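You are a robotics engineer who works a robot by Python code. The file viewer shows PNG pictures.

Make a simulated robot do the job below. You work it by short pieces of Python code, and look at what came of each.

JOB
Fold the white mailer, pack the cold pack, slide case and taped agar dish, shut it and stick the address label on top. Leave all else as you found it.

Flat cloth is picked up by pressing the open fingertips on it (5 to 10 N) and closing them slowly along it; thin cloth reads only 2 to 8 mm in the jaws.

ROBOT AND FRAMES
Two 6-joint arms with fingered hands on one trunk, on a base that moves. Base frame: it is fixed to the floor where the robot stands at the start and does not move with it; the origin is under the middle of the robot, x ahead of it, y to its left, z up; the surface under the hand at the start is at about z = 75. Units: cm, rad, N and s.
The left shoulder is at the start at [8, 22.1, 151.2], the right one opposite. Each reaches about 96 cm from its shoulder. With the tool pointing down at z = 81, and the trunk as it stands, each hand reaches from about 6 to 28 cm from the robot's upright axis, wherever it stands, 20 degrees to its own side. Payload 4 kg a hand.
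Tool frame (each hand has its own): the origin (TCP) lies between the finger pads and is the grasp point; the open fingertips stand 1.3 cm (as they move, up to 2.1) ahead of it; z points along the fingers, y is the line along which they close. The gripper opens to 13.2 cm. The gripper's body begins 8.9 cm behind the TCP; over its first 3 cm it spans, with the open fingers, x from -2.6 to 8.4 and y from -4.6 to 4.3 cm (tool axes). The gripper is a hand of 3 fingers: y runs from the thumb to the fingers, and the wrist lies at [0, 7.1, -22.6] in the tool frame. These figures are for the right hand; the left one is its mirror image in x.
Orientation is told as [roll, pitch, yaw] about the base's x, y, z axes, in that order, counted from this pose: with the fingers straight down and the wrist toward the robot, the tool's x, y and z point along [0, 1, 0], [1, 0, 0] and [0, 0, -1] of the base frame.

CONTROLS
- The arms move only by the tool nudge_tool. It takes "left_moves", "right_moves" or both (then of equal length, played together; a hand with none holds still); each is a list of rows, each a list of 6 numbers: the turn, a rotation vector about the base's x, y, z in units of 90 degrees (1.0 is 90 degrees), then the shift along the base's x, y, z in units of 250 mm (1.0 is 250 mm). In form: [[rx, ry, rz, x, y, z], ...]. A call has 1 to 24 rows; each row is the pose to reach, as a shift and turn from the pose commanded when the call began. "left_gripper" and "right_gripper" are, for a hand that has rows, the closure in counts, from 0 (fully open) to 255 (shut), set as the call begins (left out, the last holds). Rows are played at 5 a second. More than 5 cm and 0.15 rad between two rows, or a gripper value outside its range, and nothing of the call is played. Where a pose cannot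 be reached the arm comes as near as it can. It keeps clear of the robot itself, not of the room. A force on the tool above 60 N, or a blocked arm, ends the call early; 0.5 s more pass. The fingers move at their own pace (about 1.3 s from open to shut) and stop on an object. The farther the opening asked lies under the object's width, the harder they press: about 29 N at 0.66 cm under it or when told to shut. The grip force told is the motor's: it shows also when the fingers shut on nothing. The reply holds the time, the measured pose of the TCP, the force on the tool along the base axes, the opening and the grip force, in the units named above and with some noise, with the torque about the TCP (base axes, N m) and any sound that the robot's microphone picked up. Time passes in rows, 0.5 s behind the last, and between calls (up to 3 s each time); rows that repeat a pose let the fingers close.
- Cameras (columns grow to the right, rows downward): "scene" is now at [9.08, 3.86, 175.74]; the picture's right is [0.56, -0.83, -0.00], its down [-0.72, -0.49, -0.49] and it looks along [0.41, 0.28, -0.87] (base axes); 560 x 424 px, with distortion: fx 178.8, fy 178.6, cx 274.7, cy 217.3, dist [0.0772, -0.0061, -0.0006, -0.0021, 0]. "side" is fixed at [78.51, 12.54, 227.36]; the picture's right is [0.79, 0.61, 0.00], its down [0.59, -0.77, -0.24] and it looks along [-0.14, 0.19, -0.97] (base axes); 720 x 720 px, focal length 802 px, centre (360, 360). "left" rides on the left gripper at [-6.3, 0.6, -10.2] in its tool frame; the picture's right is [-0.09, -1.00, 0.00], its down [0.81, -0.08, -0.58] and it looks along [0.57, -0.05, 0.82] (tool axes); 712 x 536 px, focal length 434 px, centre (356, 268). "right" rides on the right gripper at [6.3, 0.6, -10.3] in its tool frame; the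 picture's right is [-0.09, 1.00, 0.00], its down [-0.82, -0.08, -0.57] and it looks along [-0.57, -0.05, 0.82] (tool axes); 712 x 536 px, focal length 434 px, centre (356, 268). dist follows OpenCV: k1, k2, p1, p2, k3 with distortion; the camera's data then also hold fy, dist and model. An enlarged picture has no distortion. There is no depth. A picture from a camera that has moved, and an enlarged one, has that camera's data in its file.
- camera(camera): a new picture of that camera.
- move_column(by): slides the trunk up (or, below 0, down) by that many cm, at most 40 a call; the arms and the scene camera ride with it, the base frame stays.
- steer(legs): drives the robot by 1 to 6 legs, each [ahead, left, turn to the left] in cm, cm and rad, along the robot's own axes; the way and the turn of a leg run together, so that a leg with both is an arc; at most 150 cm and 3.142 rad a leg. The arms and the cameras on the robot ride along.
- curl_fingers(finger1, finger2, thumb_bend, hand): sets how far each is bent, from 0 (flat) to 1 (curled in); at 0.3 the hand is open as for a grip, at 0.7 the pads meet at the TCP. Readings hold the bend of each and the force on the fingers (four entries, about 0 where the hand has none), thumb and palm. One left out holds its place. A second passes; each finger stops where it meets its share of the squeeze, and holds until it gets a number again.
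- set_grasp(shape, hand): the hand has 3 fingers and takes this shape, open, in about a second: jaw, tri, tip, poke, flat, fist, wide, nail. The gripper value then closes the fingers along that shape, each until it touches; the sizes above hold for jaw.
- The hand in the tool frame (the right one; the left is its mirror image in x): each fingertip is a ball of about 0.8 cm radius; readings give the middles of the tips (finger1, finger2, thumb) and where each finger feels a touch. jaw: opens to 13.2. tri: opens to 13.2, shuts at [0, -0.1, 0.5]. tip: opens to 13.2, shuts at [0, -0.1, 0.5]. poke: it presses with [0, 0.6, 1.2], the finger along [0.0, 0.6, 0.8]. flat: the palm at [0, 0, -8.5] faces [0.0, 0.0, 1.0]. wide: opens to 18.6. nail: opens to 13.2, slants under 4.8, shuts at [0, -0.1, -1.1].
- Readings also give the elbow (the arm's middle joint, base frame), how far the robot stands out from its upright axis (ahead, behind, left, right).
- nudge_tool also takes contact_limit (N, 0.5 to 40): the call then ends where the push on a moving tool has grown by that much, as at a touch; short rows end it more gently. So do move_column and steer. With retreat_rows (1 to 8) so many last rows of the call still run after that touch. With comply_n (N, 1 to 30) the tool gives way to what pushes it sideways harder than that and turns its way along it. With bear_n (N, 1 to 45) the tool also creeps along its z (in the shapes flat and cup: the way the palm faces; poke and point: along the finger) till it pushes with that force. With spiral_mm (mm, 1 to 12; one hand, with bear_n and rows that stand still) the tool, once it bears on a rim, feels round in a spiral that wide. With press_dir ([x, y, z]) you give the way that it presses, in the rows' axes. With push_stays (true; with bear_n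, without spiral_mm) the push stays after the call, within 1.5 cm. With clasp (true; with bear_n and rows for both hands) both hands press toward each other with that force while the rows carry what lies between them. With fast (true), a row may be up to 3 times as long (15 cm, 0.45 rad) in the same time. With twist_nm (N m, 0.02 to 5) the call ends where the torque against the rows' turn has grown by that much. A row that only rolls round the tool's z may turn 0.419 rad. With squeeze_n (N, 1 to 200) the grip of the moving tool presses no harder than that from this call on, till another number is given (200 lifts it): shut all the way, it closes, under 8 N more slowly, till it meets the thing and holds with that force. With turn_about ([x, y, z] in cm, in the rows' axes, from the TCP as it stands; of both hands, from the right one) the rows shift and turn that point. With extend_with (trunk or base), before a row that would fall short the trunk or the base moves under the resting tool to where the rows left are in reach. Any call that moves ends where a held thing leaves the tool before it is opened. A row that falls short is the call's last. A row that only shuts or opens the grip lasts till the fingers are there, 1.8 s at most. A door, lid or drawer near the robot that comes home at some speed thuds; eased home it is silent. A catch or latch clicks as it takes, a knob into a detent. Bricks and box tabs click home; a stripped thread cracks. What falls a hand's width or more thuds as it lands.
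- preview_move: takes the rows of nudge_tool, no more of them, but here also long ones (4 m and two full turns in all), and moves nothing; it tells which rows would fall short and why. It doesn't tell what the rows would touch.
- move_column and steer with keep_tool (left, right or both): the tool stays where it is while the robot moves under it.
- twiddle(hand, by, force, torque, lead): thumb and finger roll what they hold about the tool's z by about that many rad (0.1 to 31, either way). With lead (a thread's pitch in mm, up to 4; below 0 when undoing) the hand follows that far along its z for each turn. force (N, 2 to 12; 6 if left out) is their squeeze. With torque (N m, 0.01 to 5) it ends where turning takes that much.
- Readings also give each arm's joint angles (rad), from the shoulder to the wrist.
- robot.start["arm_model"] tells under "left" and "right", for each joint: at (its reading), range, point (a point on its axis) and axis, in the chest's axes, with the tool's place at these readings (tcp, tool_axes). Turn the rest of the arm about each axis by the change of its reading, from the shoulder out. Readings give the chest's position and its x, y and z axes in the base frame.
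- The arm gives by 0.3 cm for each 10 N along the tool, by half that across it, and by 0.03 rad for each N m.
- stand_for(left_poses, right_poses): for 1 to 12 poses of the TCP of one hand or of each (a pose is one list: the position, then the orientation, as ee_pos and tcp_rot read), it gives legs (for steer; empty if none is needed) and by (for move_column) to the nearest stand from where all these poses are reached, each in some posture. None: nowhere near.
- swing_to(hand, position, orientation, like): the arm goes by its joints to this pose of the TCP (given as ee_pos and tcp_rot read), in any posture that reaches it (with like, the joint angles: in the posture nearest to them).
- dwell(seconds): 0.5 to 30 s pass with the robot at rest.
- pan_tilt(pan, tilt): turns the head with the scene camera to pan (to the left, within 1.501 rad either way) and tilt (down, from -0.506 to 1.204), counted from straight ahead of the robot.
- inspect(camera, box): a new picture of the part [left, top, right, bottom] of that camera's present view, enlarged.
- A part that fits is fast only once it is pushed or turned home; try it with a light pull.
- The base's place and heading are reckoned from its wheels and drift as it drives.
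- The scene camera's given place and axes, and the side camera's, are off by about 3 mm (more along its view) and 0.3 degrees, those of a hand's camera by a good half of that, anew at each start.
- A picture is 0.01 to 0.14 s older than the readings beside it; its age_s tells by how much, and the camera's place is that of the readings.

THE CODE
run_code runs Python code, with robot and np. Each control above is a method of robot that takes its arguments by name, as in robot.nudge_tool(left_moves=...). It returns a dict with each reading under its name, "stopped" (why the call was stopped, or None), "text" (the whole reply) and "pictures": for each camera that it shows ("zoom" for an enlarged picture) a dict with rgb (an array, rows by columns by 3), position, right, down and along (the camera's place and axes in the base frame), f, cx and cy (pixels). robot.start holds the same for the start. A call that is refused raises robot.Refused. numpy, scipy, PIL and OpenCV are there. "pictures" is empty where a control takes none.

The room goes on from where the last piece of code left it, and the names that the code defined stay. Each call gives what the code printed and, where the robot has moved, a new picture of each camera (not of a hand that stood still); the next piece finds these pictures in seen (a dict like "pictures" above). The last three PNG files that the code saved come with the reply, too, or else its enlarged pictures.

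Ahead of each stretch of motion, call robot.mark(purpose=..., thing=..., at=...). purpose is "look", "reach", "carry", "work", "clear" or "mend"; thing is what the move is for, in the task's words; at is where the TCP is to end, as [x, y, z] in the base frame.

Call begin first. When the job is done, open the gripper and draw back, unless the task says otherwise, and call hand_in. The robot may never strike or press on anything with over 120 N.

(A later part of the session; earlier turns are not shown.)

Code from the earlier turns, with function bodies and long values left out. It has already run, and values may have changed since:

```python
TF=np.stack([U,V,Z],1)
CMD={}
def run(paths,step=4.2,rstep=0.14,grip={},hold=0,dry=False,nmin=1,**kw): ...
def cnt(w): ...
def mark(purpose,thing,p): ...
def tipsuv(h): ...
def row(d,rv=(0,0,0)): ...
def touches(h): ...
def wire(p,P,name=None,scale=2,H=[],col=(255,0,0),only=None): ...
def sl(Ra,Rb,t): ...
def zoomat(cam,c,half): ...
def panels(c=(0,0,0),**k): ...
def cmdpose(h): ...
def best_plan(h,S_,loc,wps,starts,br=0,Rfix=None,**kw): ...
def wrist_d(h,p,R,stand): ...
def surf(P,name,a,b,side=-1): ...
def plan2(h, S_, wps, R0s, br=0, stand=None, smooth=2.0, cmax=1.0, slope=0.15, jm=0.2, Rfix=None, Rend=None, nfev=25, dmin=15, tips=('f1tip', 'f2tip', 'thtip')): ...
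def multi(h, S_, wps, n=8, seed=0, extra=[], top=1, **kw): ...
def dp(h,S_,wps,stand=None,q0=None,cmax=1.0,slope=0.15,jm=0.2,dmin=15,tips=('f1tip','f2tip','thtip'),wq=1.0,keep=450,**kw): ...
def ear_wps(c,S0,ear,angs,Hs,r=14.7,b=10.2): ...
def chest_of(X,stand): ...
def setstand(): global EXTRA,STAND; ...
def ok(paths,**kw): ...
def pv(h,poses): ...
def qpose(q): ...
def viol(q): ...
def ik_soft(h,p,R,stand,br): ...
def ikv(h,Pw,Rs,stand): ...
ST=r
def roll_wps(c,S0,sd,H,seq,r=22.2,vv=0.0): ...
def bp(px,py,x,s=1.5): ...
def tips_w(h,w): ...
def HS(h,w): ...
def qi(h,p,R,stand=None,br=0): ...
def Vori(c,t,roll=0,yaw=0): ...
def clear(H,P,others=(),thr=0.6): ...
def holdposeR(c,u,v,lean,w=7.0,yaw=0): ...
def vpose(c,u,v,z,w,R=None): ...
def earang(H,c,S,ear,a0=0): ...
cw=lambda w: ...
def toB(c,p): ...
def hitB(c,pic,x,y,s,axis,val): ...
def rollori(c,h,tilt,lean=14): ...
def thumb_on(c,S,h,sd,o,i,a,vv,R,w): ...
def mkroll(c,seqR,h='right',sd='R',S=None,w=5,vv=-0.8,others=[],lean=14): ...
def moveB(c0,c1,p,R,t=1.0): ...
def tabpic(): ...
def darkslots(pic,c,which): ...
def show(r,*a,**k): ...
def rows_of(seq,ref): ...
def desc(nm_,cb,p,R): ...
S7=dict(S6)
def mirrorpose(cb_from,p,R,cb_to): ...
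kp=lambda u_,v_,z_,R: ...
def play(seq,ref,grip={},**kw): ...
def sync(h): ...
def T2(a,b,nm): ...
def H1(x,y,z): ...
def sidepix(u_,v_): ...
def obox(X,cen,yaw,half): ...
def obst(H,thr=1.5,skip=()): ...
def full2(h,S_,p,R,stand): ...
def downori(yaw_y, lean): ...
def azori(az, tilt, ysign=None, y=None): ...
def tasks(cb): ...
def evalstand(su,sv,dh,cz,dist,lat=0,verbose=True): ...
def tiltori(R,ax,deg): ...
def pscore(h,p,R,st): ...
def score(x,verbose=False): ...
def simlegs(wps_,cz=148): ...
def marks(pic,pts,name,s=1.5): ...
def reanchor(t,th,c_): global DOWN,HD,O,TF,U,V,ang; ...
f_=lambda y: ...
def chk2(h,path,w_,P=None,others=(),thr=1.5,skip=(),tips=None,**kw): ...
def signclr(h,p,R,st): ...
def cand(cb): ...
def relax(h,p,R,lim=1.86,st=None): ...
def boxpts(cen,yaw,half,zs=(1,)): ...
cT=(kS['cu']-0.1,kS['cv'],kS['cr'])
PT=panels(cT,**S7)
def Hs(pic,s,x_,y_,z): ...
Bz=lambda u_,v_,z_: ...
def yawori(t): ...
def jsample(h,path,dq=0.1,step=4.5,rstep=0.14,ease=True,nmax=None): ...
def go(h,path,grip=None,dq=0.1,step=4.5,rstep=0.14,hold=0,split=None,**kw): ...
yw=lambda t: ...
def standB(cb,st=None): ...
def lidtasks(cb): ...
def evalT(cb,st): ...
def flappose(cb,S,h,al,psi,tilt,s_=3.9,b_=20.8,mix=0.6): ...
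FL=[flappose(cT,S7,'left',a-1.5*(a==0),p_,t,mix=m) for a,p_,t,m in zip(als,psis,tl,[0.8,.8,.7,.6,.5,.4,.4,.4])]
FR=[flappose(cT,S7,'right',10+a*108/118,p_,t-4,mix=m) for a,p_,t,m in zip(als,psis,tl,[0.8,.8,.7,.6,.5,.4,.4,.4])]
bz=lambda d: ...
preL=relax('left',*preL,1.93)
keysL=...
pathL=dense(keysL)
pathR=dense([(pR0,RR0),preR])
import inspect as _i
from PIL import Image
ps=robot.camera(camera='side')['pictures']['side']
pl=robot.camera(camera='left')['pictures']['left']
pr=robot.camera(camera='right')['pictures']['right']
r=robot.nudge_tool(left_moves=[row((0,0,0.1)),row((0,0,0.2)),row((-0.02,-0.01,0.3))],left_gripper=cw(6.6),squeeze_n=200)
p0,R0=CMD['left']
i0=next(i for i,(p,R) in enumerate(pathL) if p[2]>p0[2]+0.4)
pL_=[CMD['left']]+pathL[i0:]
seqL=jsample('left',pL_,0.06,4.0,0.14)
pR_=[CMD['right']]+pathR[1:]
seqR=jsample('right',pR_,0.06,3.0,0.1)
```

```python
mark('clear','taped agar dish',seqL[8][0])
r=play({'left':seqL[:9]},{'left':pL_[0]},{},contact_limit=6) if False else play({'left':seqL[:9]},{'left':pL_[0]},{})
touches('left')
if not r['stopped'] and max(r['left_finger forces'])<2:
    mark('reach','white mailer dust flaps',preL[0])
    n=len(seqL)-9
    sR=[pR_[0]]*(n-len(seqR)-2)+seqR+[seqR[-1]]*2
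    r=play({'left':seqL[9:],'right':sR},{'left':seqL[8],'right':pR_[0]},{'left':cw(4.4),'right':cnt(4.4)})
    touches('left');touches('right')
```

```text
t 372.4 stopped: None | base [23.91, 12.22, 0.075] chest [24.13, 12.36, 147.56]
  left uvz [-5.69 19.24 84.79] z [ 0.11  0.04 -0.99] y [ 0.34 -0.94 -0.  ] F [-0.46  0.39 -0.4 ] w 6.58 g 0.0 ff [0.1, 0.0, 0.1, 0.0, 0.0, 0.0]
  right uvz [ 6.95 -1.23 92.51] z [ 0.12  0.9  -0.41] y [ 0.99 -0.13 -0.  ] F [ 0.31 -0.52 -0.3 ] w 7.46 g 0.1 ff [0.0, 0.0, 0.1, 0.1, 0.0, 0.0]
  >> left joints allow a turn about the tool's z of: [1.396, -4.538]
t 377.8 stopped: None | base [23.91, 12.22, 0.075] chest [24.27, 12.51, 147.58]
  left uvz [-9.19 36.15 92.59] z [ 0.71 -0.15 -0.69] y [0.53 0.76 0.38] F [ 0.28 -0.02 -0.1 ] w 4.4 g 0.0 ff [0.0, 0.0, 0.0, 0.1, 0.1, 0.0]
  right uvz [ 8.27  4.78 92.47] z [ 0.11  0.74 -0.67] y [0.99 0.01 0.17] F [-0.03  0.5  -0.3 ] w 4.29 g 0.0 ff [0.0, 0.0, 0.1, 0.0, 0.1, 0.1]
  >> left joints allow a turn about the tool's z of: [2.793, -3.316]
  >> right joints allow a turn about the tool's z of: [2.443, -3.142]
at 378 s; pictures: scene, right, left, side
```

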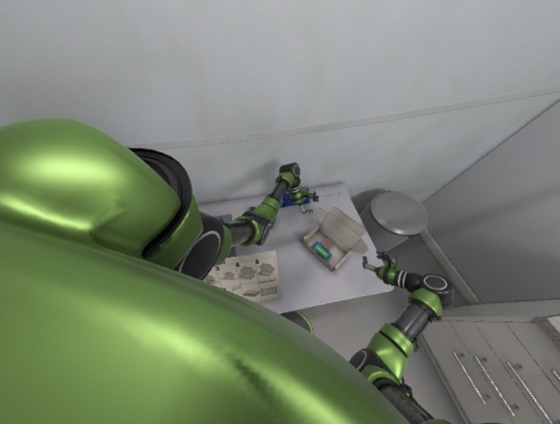

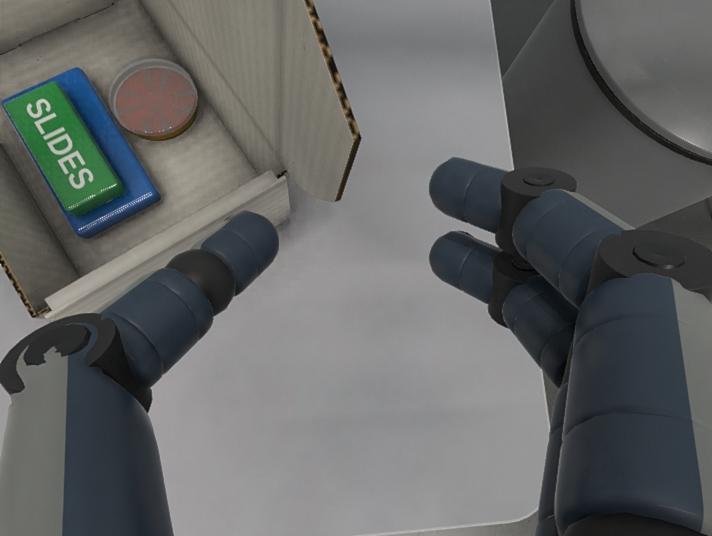

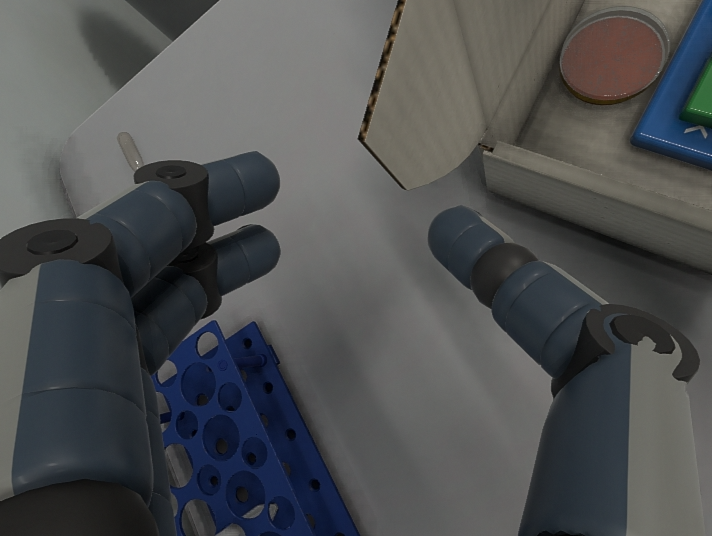

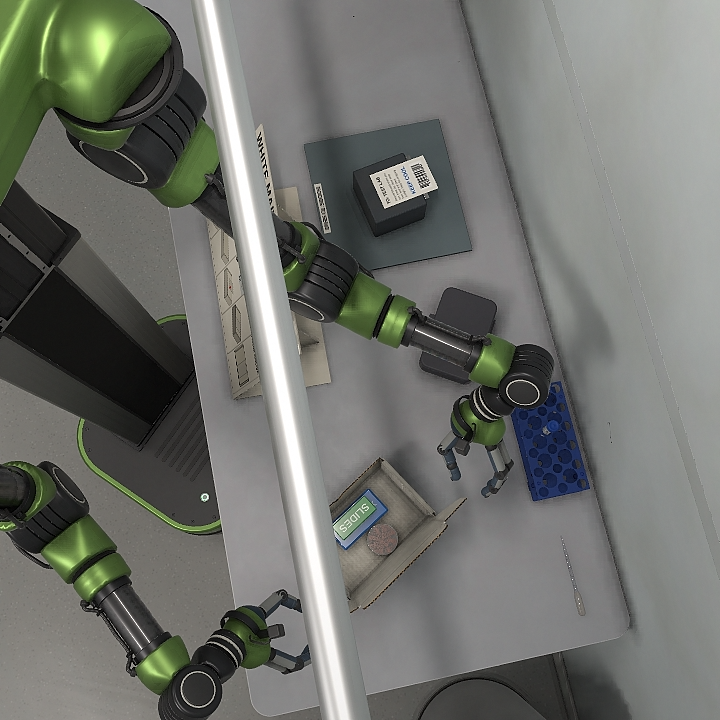

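```python
pl=robot.camera(camera='left')['pictures']['left'];pr=robot.camera(camera='right')['pictures']['right']
wire(pl,PT,'wl.png',2);wire(pr,PT,'wr.png',2)
print(S7,cT)
for n,(T,poly) in PT.items(): print(n,np.array(poly).round(2).tolist())
```

```text
{'front': 84.7, 'back': 87.2, 'lid': -3, 'eFR': 90, 'eBR': 90, 'oR': 90, 'iR': 180, 'eFL': 90, 'eBL': 90, 'dR': 10, 'oL': 90, 'iL': 180, 'dL': -1.5} (np.float64(-5.585179649312057), np.float64(17.2346061635383), np.float64(-58.35229867526528))
base [[-10.85, -6.7], [10.85, -6.7], [10.85, 6.7], [-10.85, 6.7]]
front [[-10.5, -13.1], [10.5, -13.1], [10.5, -6.7], [-10.5, -6.7]]
back [[-10.5, 6.7], [10.5, 6.7], [10.5, 13.1], [-10.5, 13.1]]
lid [[-9.7, 13.1], [9.7, 13.1], [9.7, 26.1], [-9.7, 26.1]]
tuck [[-9.2, 26.1], [9.2, 26.1], [9.2, 30.6], [7.7, 32.0], [-7.7, 32.0], [-9.2, 30.6]]
eFR [[10.5, -6.95], [16.7, -6.95], [16.7, -11.4], [14.3, -12.7], [10.5, -12.95]]
eBR [[10.5, 6.95], [16.7, 6.95], [16.7, 11.4], [14.3, 12.7], [10.5, 12.95]]
oR [[10.85, -6.8], [17.4, -6.8], [17.4, 6.8], [10.85, 6.8]]
sR [[17.4, -6.4], [18.05, -6.4], [18.05, 6.4], [17.4, 6.4]]
iR [[18.05, -6.4], [24.4, -6.1], [24.4, 6.1], [18.05, 6.4]]
dR [[9.7, 13.35], [11.3, 13.9], [13.2, 15.8], [15.3, 18.8], [15.3, 23.4], [9.7, 25.5]]
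eFL [[-10.5, -6.95], [-16.7, -6.95], [-16.7, -11.4], [-14.3, -12.7], [-10.5, -12.95]]
eBL [[-10.5, 6.95], [-16.7, 6.95], [-16.7, 11.4], [-14.3, 12.7], [-10.5, 12.95]]
oL [[-10.85, -6.8], [-17.4, -6.8], [-17.4, 6.8], [-10.85, 6.8]]
sL [[-17.4, -6.4], [-18.05, -6.4], [-18.05, 6.4], [-17.4, 6.4]]
iL [[-18.05, -6.4], [-24.4, -6.1], [-24.4, 6.1], [-18.05, 6.4]]
dL [[-9.7, 13.35], [-11.3, 13.9], [-13.2, 15.8], [-15.3, 18.8], [-15.3, 23.4], [-9.7, 25.5]]
at 378 s; pictures: wl.png, wr.png
```

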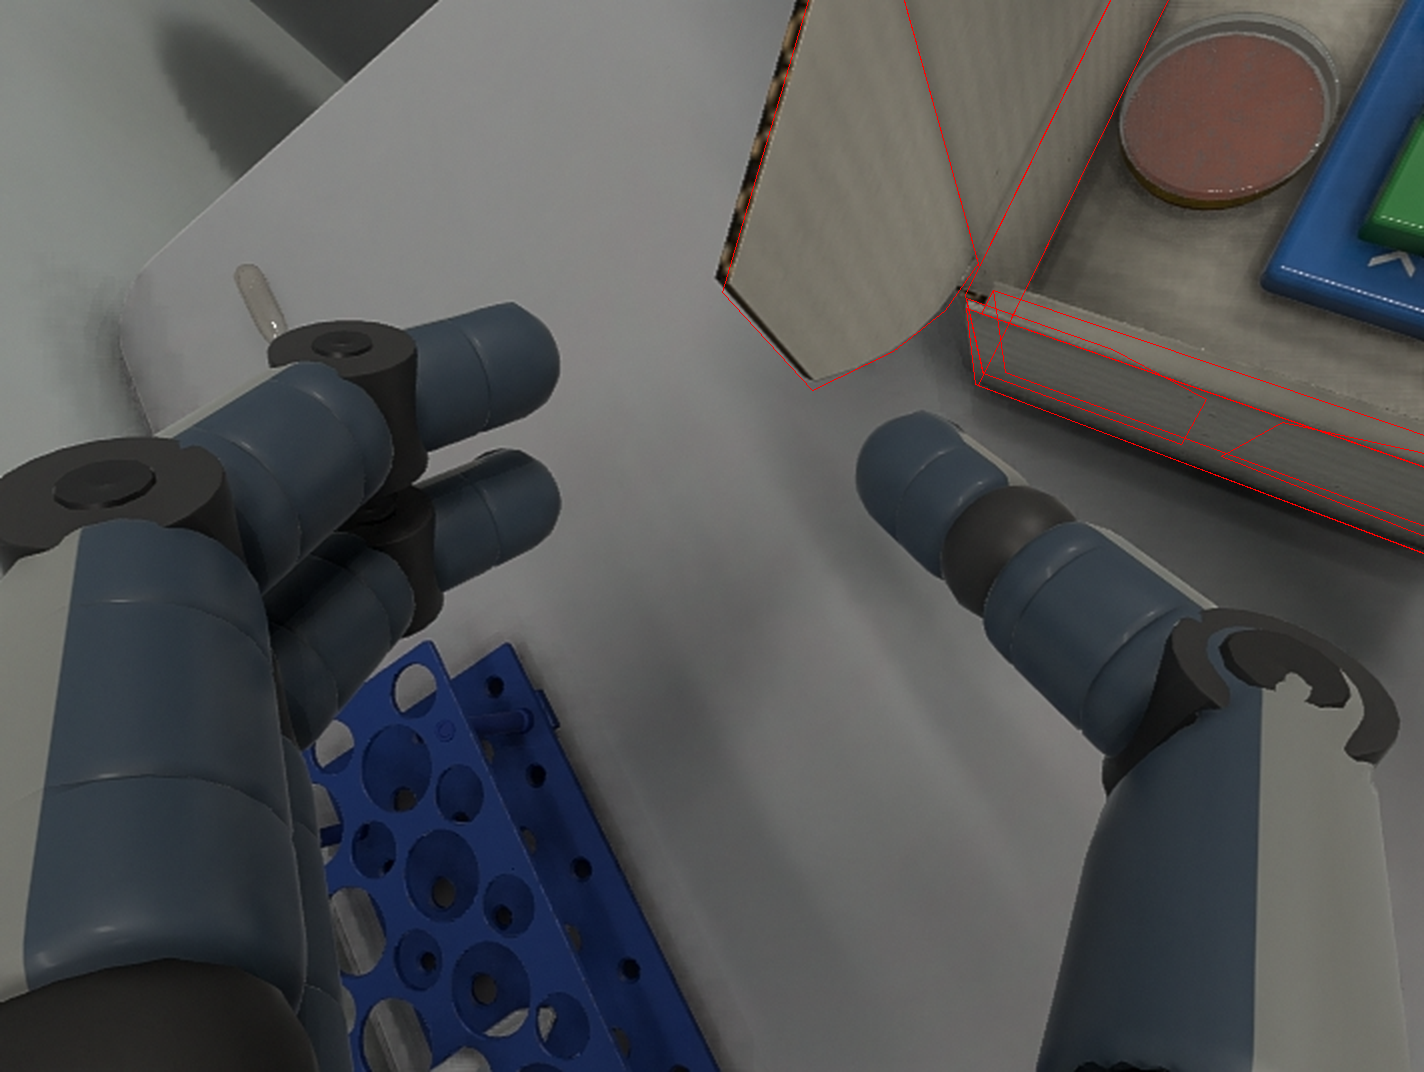

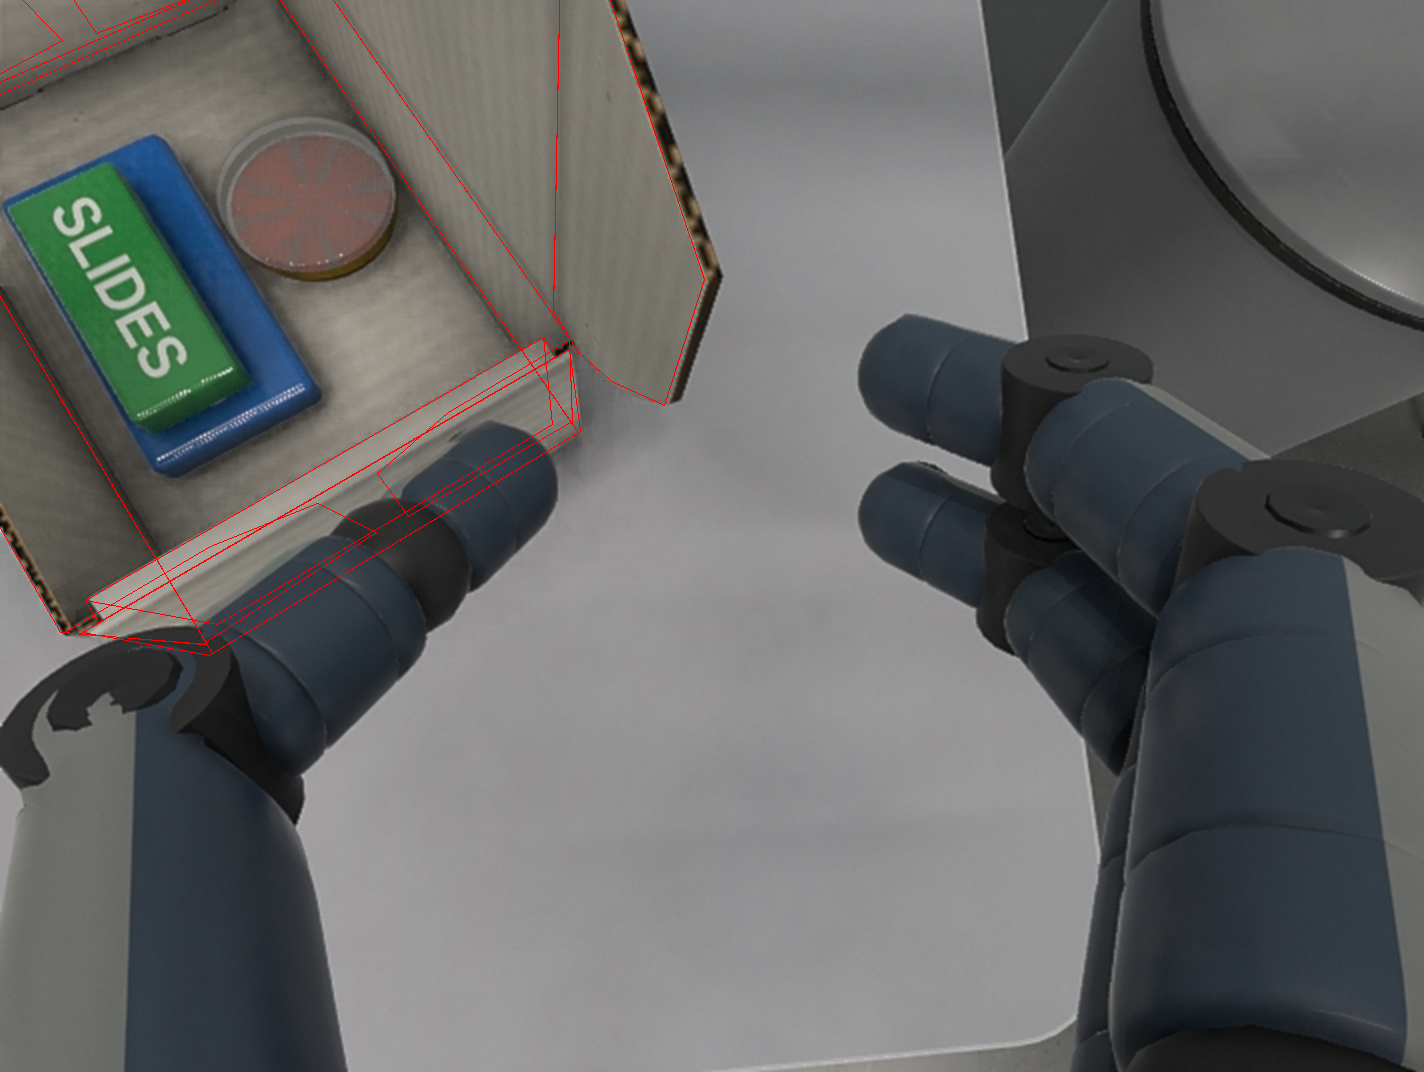

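```python
def flap_rel(h,p,R,w=0.3):
    sd='L' if h=='left' else 'R'
    best=None
    for al in np.arange(-10,130,0.5):
        k=dict(S7);k['d'+sd]=al;T=panels(cT,**k)['d'+sd][0]
        c=p+TF.T@R@np.array([0,0,0.42]);l=np.linalg.inv(T)@np.r_[c,1]
        if abs(l[0])>9.7 and (best is None or abs(l[2])<abs(best[1][2])): best=(al,l[:3],T)
    al,l,T=best;Rl=T[:3,:3].T@TF.T@R
    return al,l,np.degrees(np.arcsin(Rl[2,0])),np.degrees(np.arcsin(Rl[2,2]))
for h,F_ in (('left',FL),('right',FR)):
    for p,R in F_:
        al,l,ex,ez=flap_rel(h,p,R);print(h,al,l,'x out of plane %.1f z out of plane %.1f'%(ex,ez))
print(ok({'left':[CMD['left']]+FL,'right':[CMD['right']]+FR}))
```

```text
left -1.5 [-13.6  20.8  -0. ] x out of plane 4.8 z out of plane -32.1
left 15.0 [-13.6  20.8   0. ] x out of plane 3.1 z out of plane -22.3
left 30.0 [-13.6  20.8   0. ] x out of plane 2.5 z out of plane -14.3
left 50.0 [-13.6  20.8   0. ] x out of plane -0.1 z out of plane -4.7
left 70.0 [-13.6  20.8  -0. ] x out of plane -4.2 z out of plane 4.0
left 90.0 [-13.6  20.8  -0. ] x out of plane -9.6 z out of plane 11.6
left 105.0 [-13.6  20.8   0. ] x out of plane -13.5 z out of plane 17.4
left 118.0 [-13.6  20.8   0. ] x out of plane -17.4 z out of plane 22.5
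right 10.0 [13.6 20.8 -0. ] x out of plane -3.0 z out of plane -25.8
right 23.5 [13.6  20.8   0.02] x out of plane -1.8 z out of plane -17.0
right 37.5 [13.6 20.8 -0. ] x out of plane -0.7 z out of plane -9.2
right 56.0 [13.6  20.8  -0.02] x out of plane 1.9 z out of plane -0.2
right 74.0 [13.6 20.8  0. ] x out of plane 5.4 z out of plane 7.5
right 92.5 [13.6  20.8  -0.01] x out of plane 10.2 z out of plane 14.4
right 106.0 [13.6  20.8   0.01] x out of plane 13.0 z out of plane 19.6
right 118.0 [13.6 20.8 -0. ] x out of plane 16.3 z out of plane 24.5
True
at 378 s; pictures: scene, side
```

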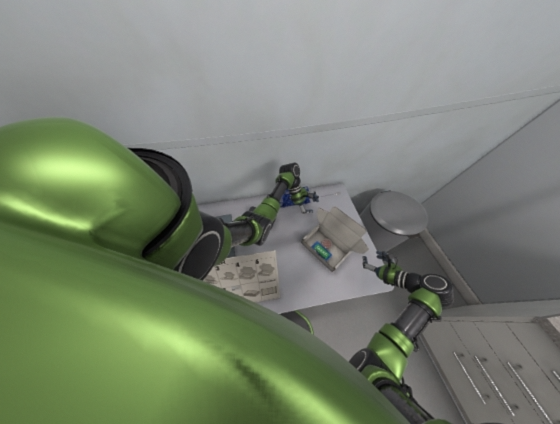

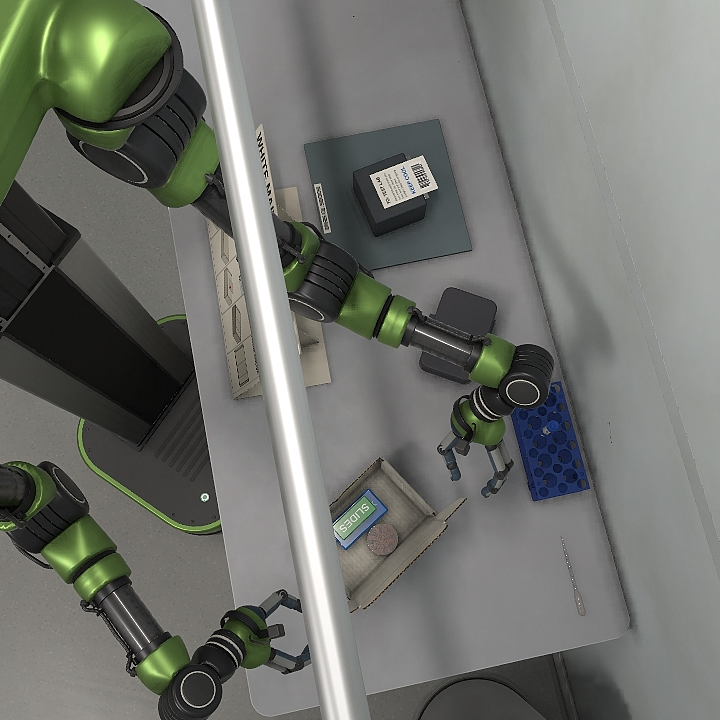

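```python
mark('reach','white mailer dust flaps',FL[0][0])
r=run({'left':[CMD['left'],FL[0]],'right':[CMD['right'],FR[0]]},step=1.3,nmin=4)
touches('left');touches('right')
if not r['stopped'] and max(r['left_finger forces']+r['right_finger forces'])<1.5:
    r=robot.nudge_tool(left_moves=[row((0,0,0))],right_moves=[row((0,0,0))],left_gripper=255,right_gripper=255,squeeze_n=9);show(r)
    touches('left');touches('right')
    print(tipsuv('left'),tipsuv('right'))
```

```text
t 379.5 stopped: None | base [23.91, 12.22, 0.075] chest [24.33, 12.5, 147.57]
  left uvz [-6.14 33.1  89.5 ] z [ 0.66 -0.22 -0.72] y [0.55 0.79 0.27] F [ 0.3  -0.66 -1.1 ] w 4.4 g 0.1 ff [0.1, 0.0, 0.1, 0.0, 0.1, 0.0]
  right uvz [ 7.51  9.2  89.69] z [ 0.11  0.73 -0.67] y [0.99 0.01 0.17] F [-0.56 -0.73  0.4 ] w 4.29 g 0.0 ff [0.1, 0.0, 0.1, 0.0, 0.1, 0.0]
  >> left joints allow a turn about the tool's z of: [2.793, -3.142]
  >> right joints allow a turn about the tool's z of: [2.443, -3.316]
t 382.1 stopped: None | base [23.91, 12.22, 0.075] chest [24.3, 12.49, 147.57]
  left uvz [-6.19 32.88 89.57] z [ 0.66 -0.22 -0.72] y [0.56 0.79 0.27] F [ 0.12 -1.07 -0.7 ] w 0.09 g 9.0 ff [3.0, 4.0, 0.0, 0.0, 7.5, 0.0]
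  right uvz [ 7.49  9.21 89.7 ] z [ 0.11  0.73 -0.67] y [0.99 0.01 0.17] F [-0.38  0.6   0.7 ] w 0.01 g 8.7 ff [3.8, 4.0, 0.0, 0.1, 8.0, 0.0]
  >> left joints allow a turn about the tool's z of: [2.793, -3.142]
  >> right joints allow a turn about the tool's z of: [2.443, -3.316]
   touch left [-1.08  0.17  0.2 ] rel [ 0.15 -0.7  -0.34] 0.79 at [-5.41 32.35 90.16]
   touch left [1.18 0.3  0.21] rel [-0.03 -0.61 -0.31] 0.68 at [-6.48 33.75 88.74]
   touch left [-0.06 -0.28  0.7 ] rel [-0.07  0.6   0.21] 0.64 at [-5.85 32.48 89.03]
   touch right [1.1  0.22 0.33] rel [-0.14 -0.66 -0.13] 0.69 at [ 7.6  10.21 90.31]
   touch right [-1.23  0.32  0.33] rel [-0.04 -0.6  -0.11] 0.61 at [ 8.    8.62 88.65]
   touch right [ 0.   -0.28  0.63] rel [-0.04  0.53  0.26] 0.59 at [ 7.28  9.67 89.23]
[[-4.72 32.74 90.2 ]
 [-5.96 34.18 88.66]
 [-6.36 32.09 88.98]] [[ 8.24 10.4  90.44]
 [ 8.6   8.74 88.7 ]
 [ 6.72  9.51 89.34]]
at 382 s; pictures: scene, right, left, side
```

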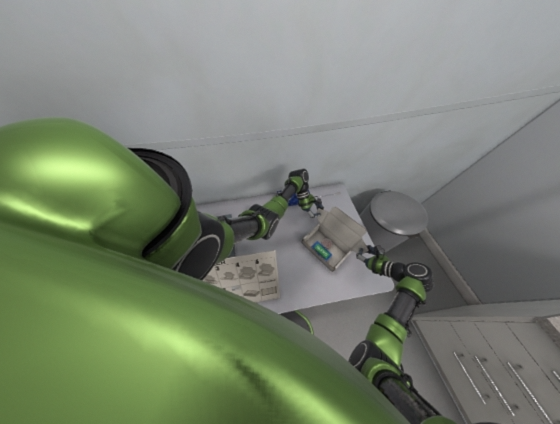

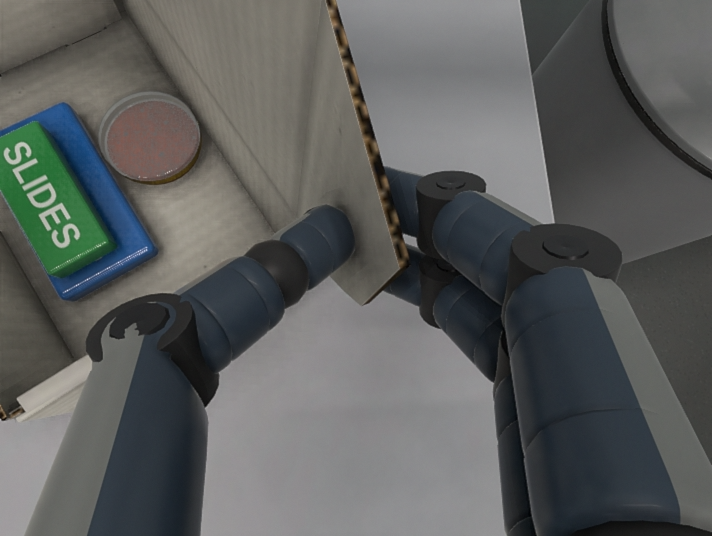

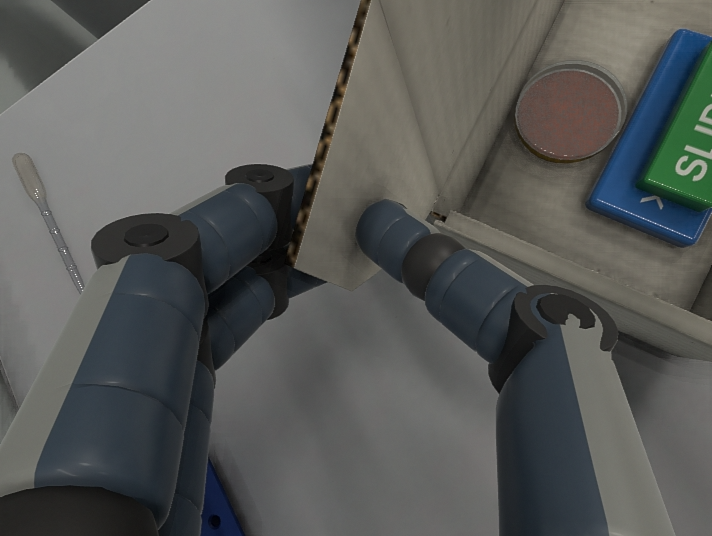

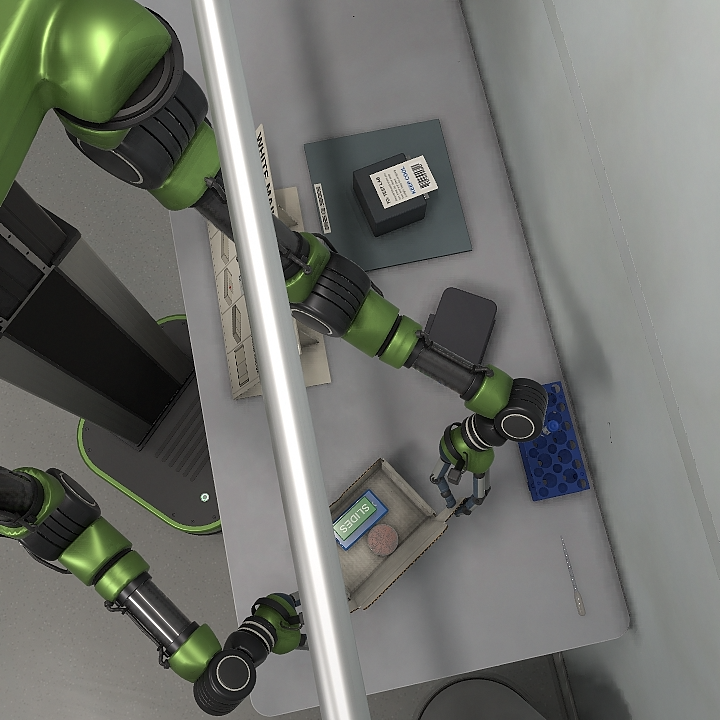

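```python
mark('work','white mailer dust flaps',FL[-1][0])
def both(i0,i1,sub=2,hold=0,**kw):
    seq={'left':[],'right':[]}
    for h,F_ in (('left',FL),('right',FR)):
        for i in range(i0,i1):
            for t in np.arange(1,sub+1)/sub:
                seq[h].append((F_[i][0]*(1-t)+F_[i+1][0]*t,sl(F_[i][1],F_[i+1][1],t)))
        seq[h]+=[seq[h][-1]]*hold
    return play(seq,{'left':FL[i0],'right':FR[i0]},{},**kw)
r=both(0,3,3)
touches('left');touches('right')
```

```text
t 384.4 stopped: None | base [23.91, 12.22, 0.075] chest [24.16, 12.5, 147.5]
  left uvz [-8.21 30.16 89.87] z [ 0.64 -0.06 -0.77] y [ 0.09  1.   -0.  ] F [-1.39  2.88 -1.  ] w 0.08 g 8.4 ff [3.8, 5.3, 0.0, 0.0, 6.6, 0.1]
  right uvz [ 4.49  9.15 89.95] z [ 0.26  0.64 -0.72] y [ 0.92 -0.4  -0.03] F [ 2.89 -3.71 -0.2 ] w 0.05 g 8.4 ff [5.8, 5.5, 0.0, 0.1, 7.9, 0.1]
  >> left joints allow a turn about the tool's z of: [3.491, -2.269]
  >> right joints allow a turn about the tool's z of: [4.189, -6.283]
   touch left [-1.09  0.11  0.46] rel [ 0.13 -0.58 -0.05] 0.6 at [-7.07 30.17 90.21]
   touch left [1.18 0.3  0.41] rel [-0.03 -0.61 -0.11] 0.62 at [-8.83 30.52 88.8 ]
   touch left [-0.11 -0.1   0.54] rel [-0.12  0.69  0.15] 0.72 at [-7.79 30.02 89.53]
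   touch right [1.21 0.28 0.46] rel [-0.03 -0.6   0.  ] 0.6 at [ 5.23 10.12 90.45]
   touch right [-1.13  0.25  0.5 ] rel [ 0.01 -0.53  0.  ] 0.53 at [ 4.5   8.63 88.8 ]
   touch right [-0.05  0.02  0.28] rel [-0.05  0.76 -0.13] 0.77 at [ 4.56  9.29 89.71]
at 384 s; pictures: scene, right, left, side
```

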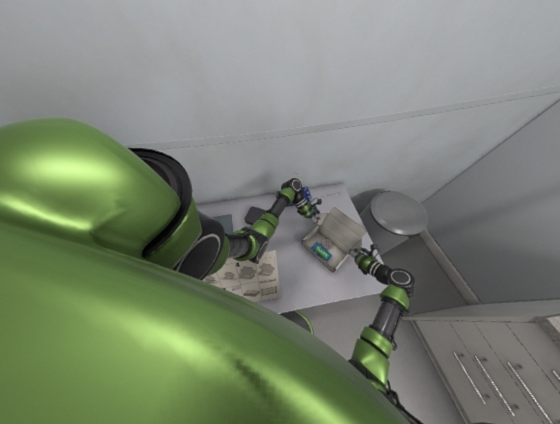

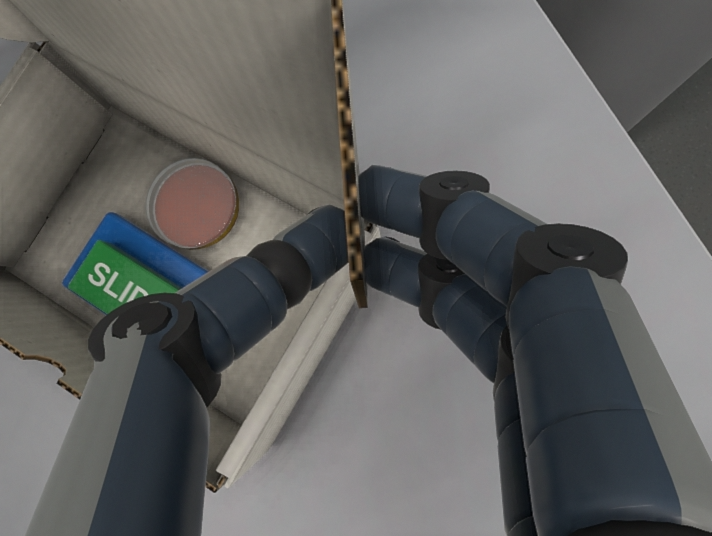

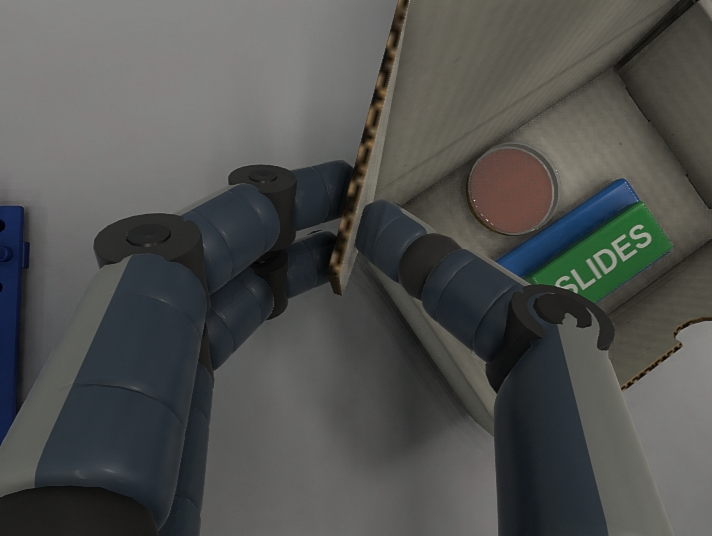

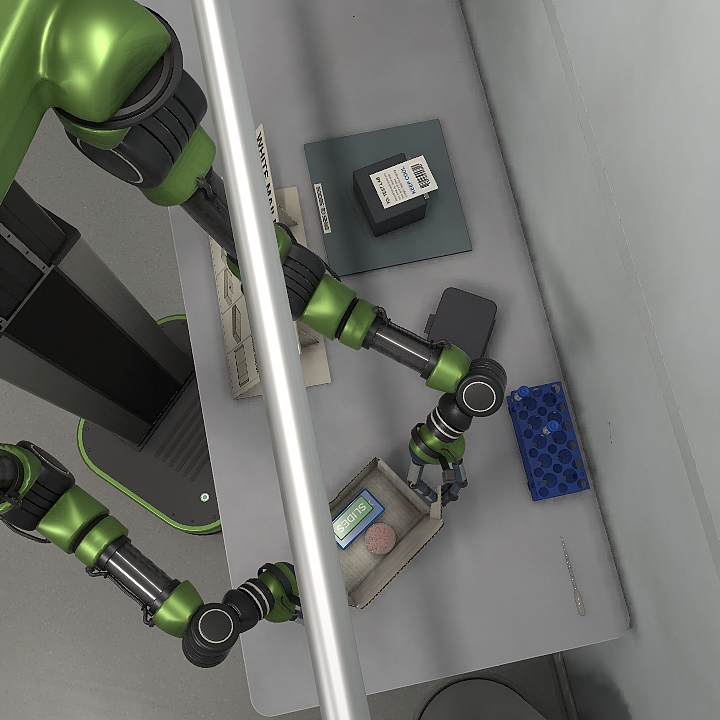

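```python
pl=robot.camera(camera='left')['pictures']['left'];pr=robot.camera(camera='right')['pictures']['right']
k=dict(S7);k.update(dL=50,dR=56);P_=panels(cT,**k)
wire(pl,P_,'wl.png',2);wire(pr,P_,'wr.png',2)
z=zoomat('side',Bz(0,3,8),20)
wire(z,P_,'ws.png',1)
```

```text
at 384 s; pictures: wl.png, wr.png, ws.png
```

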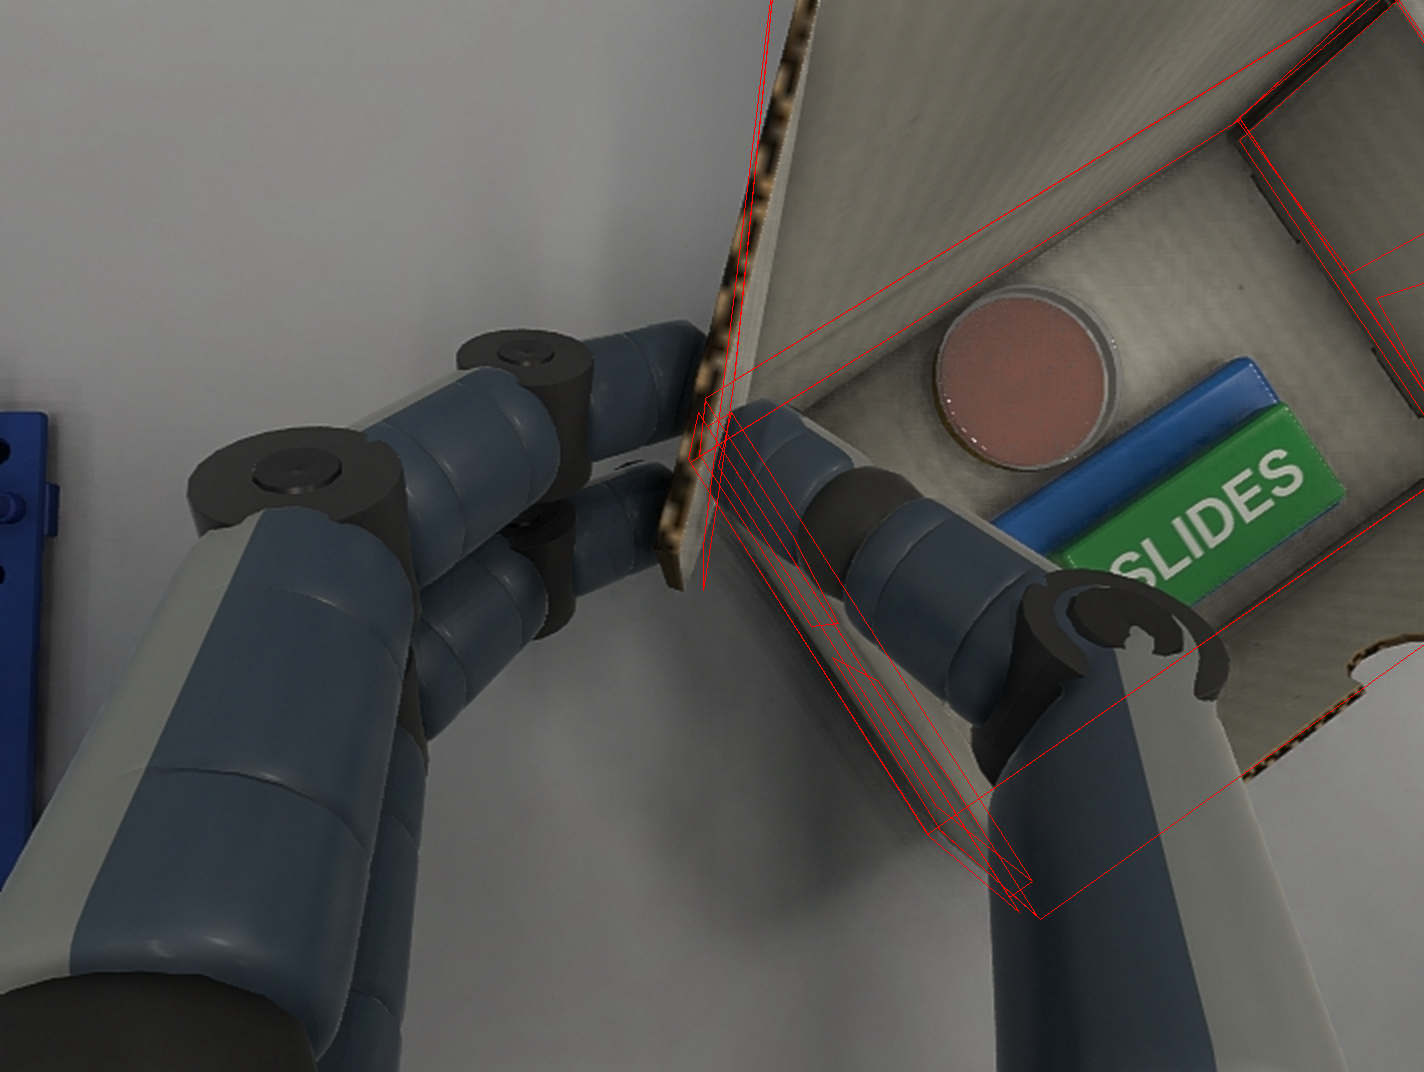

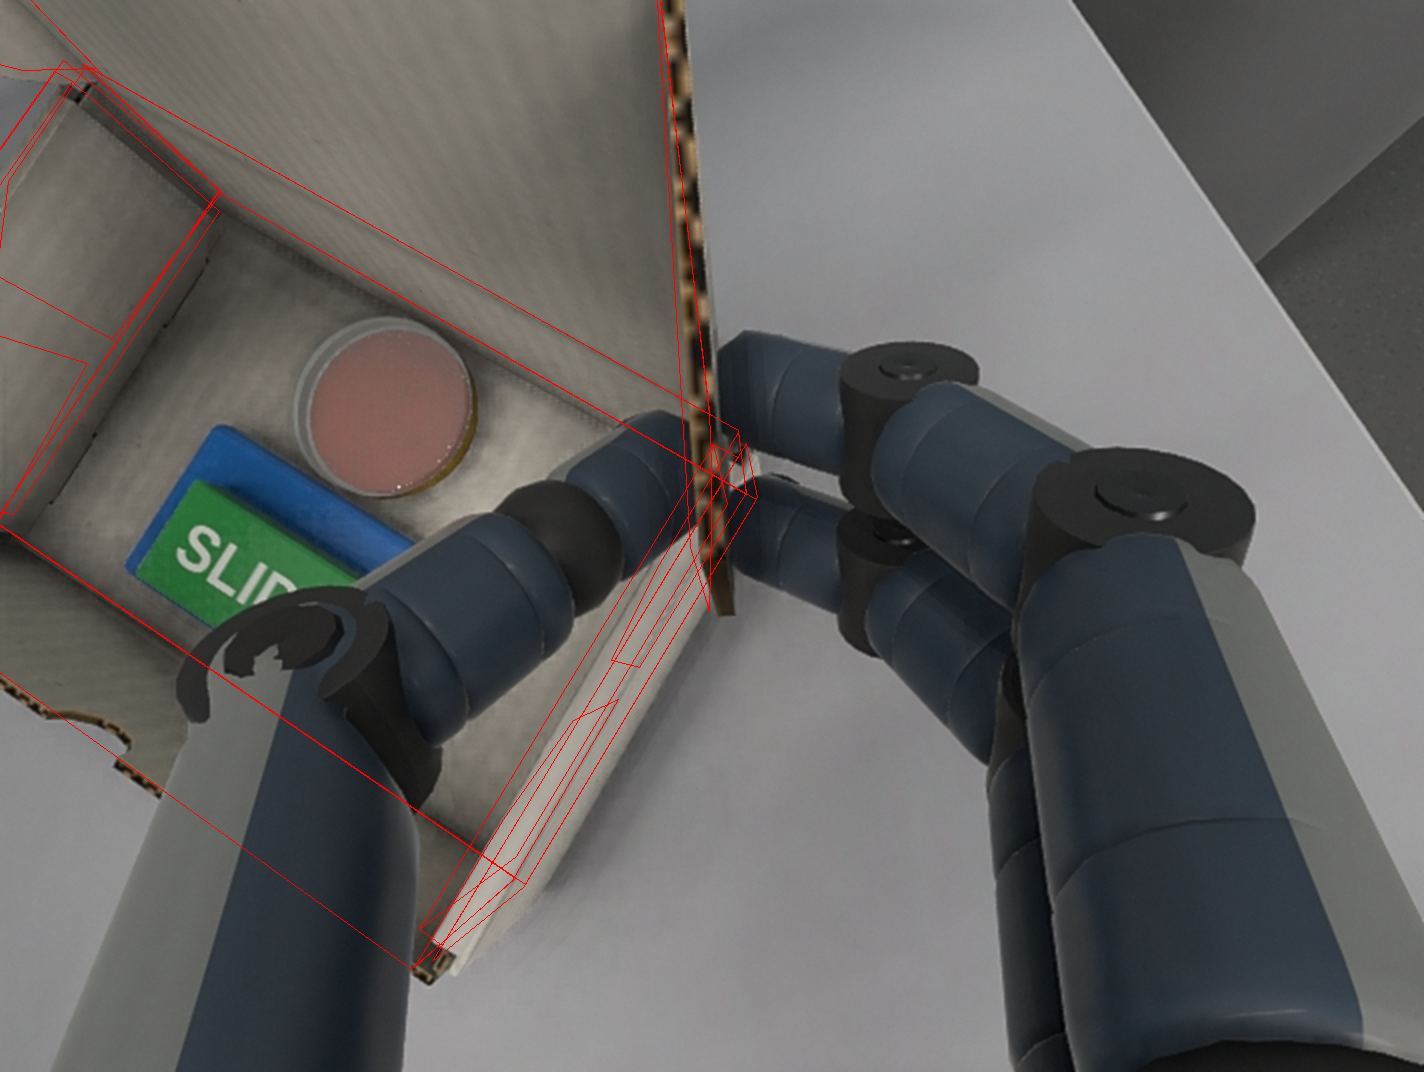

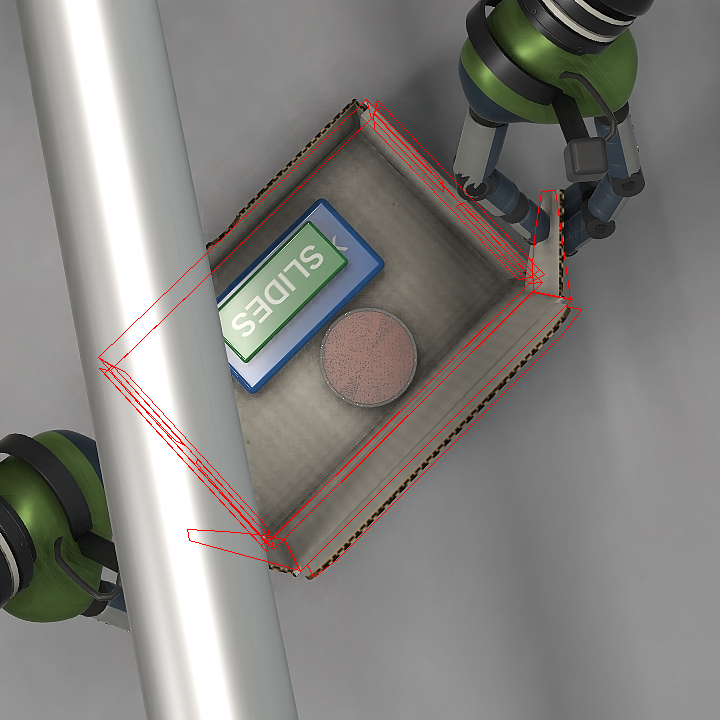

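```python
r=both(3,7,2)
touches('left');touches('right')
pl=robot.camera(camera='left')['pictures']['left'];pr=robot.camera(camera='right')['pictures']['right']
k=dict(S7);k.update(dL=118,dR=118);P_=panels(cT,**k)
wire(pl,P_,'wl.png',2);wire(pr,P_,'wr.png',2)
z=zoomat('side',Bz(0,3,8),20)
wire(z,P_,'ws.png',1)
```

```text
t 386.5 stopped: None | base [23.91, 12.22, 0.075] chest [24.09, 12.43, 147.55]
  left uvz [-6.32 26.18 90.17] z [ 0.52  0.21 -0.83] y [-0.53  0.84 -0.12] F [-5.48  6.63  2.1 ] w 0.05 g 8.8 ff [12.7, 2.4, 0.0, 0.1, 7.0, 0.1]
  right uvz [ 2.2  12.56 90.21] z [ 0.47  0.4  -0.79] y [ 0.52 -0.84 -0.12] F [ 4.91 -6.72  4.2 ] w 0.0 g 8.9 ff [12.9, 3.2, 0.1, 0.0, 8.1, 0.0]
  >> left joints allow a turn about the tool's z of: [4.538, -1.222]
  >> right joints allow a turn about the tool's z of: [0.524, -5.236]
   touch left [-1.42  0.8   1.03] rel [-0.22 -0.42  0.48] 0.67 at [-5.27 27.78 90.  ]
   touch left [1.04 0.1  0.77] rel [-0.19 -0.49  0.3 ] 0.61 at [-6.67 25.9  88.95]
   touch left [ 0.22 -0.38  0.22] rel [ 0.31  0.48 -0.18] 0.6 at [-6.15 25.79 89.91]
   touch right [1.41 0.8  1.02] rel [ 0.21 -0.38  0.5 ] 0.66 at [ 4.1  12.8  90.16]
   touch right [-1.06  0.16  0.82] rel [ 0.13 -0.58  0.38] 0.71 at [ 1.91 12.38 88.9 ]
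   touch right [-0.08 -0.25  0.28] rel [-0.09  0.61 -0.25] 0.67 at [ 2.14 12.85 89.97]
at 386 s; pictures: scene, right, left, side, wl.png, wr.png, ws.png
```

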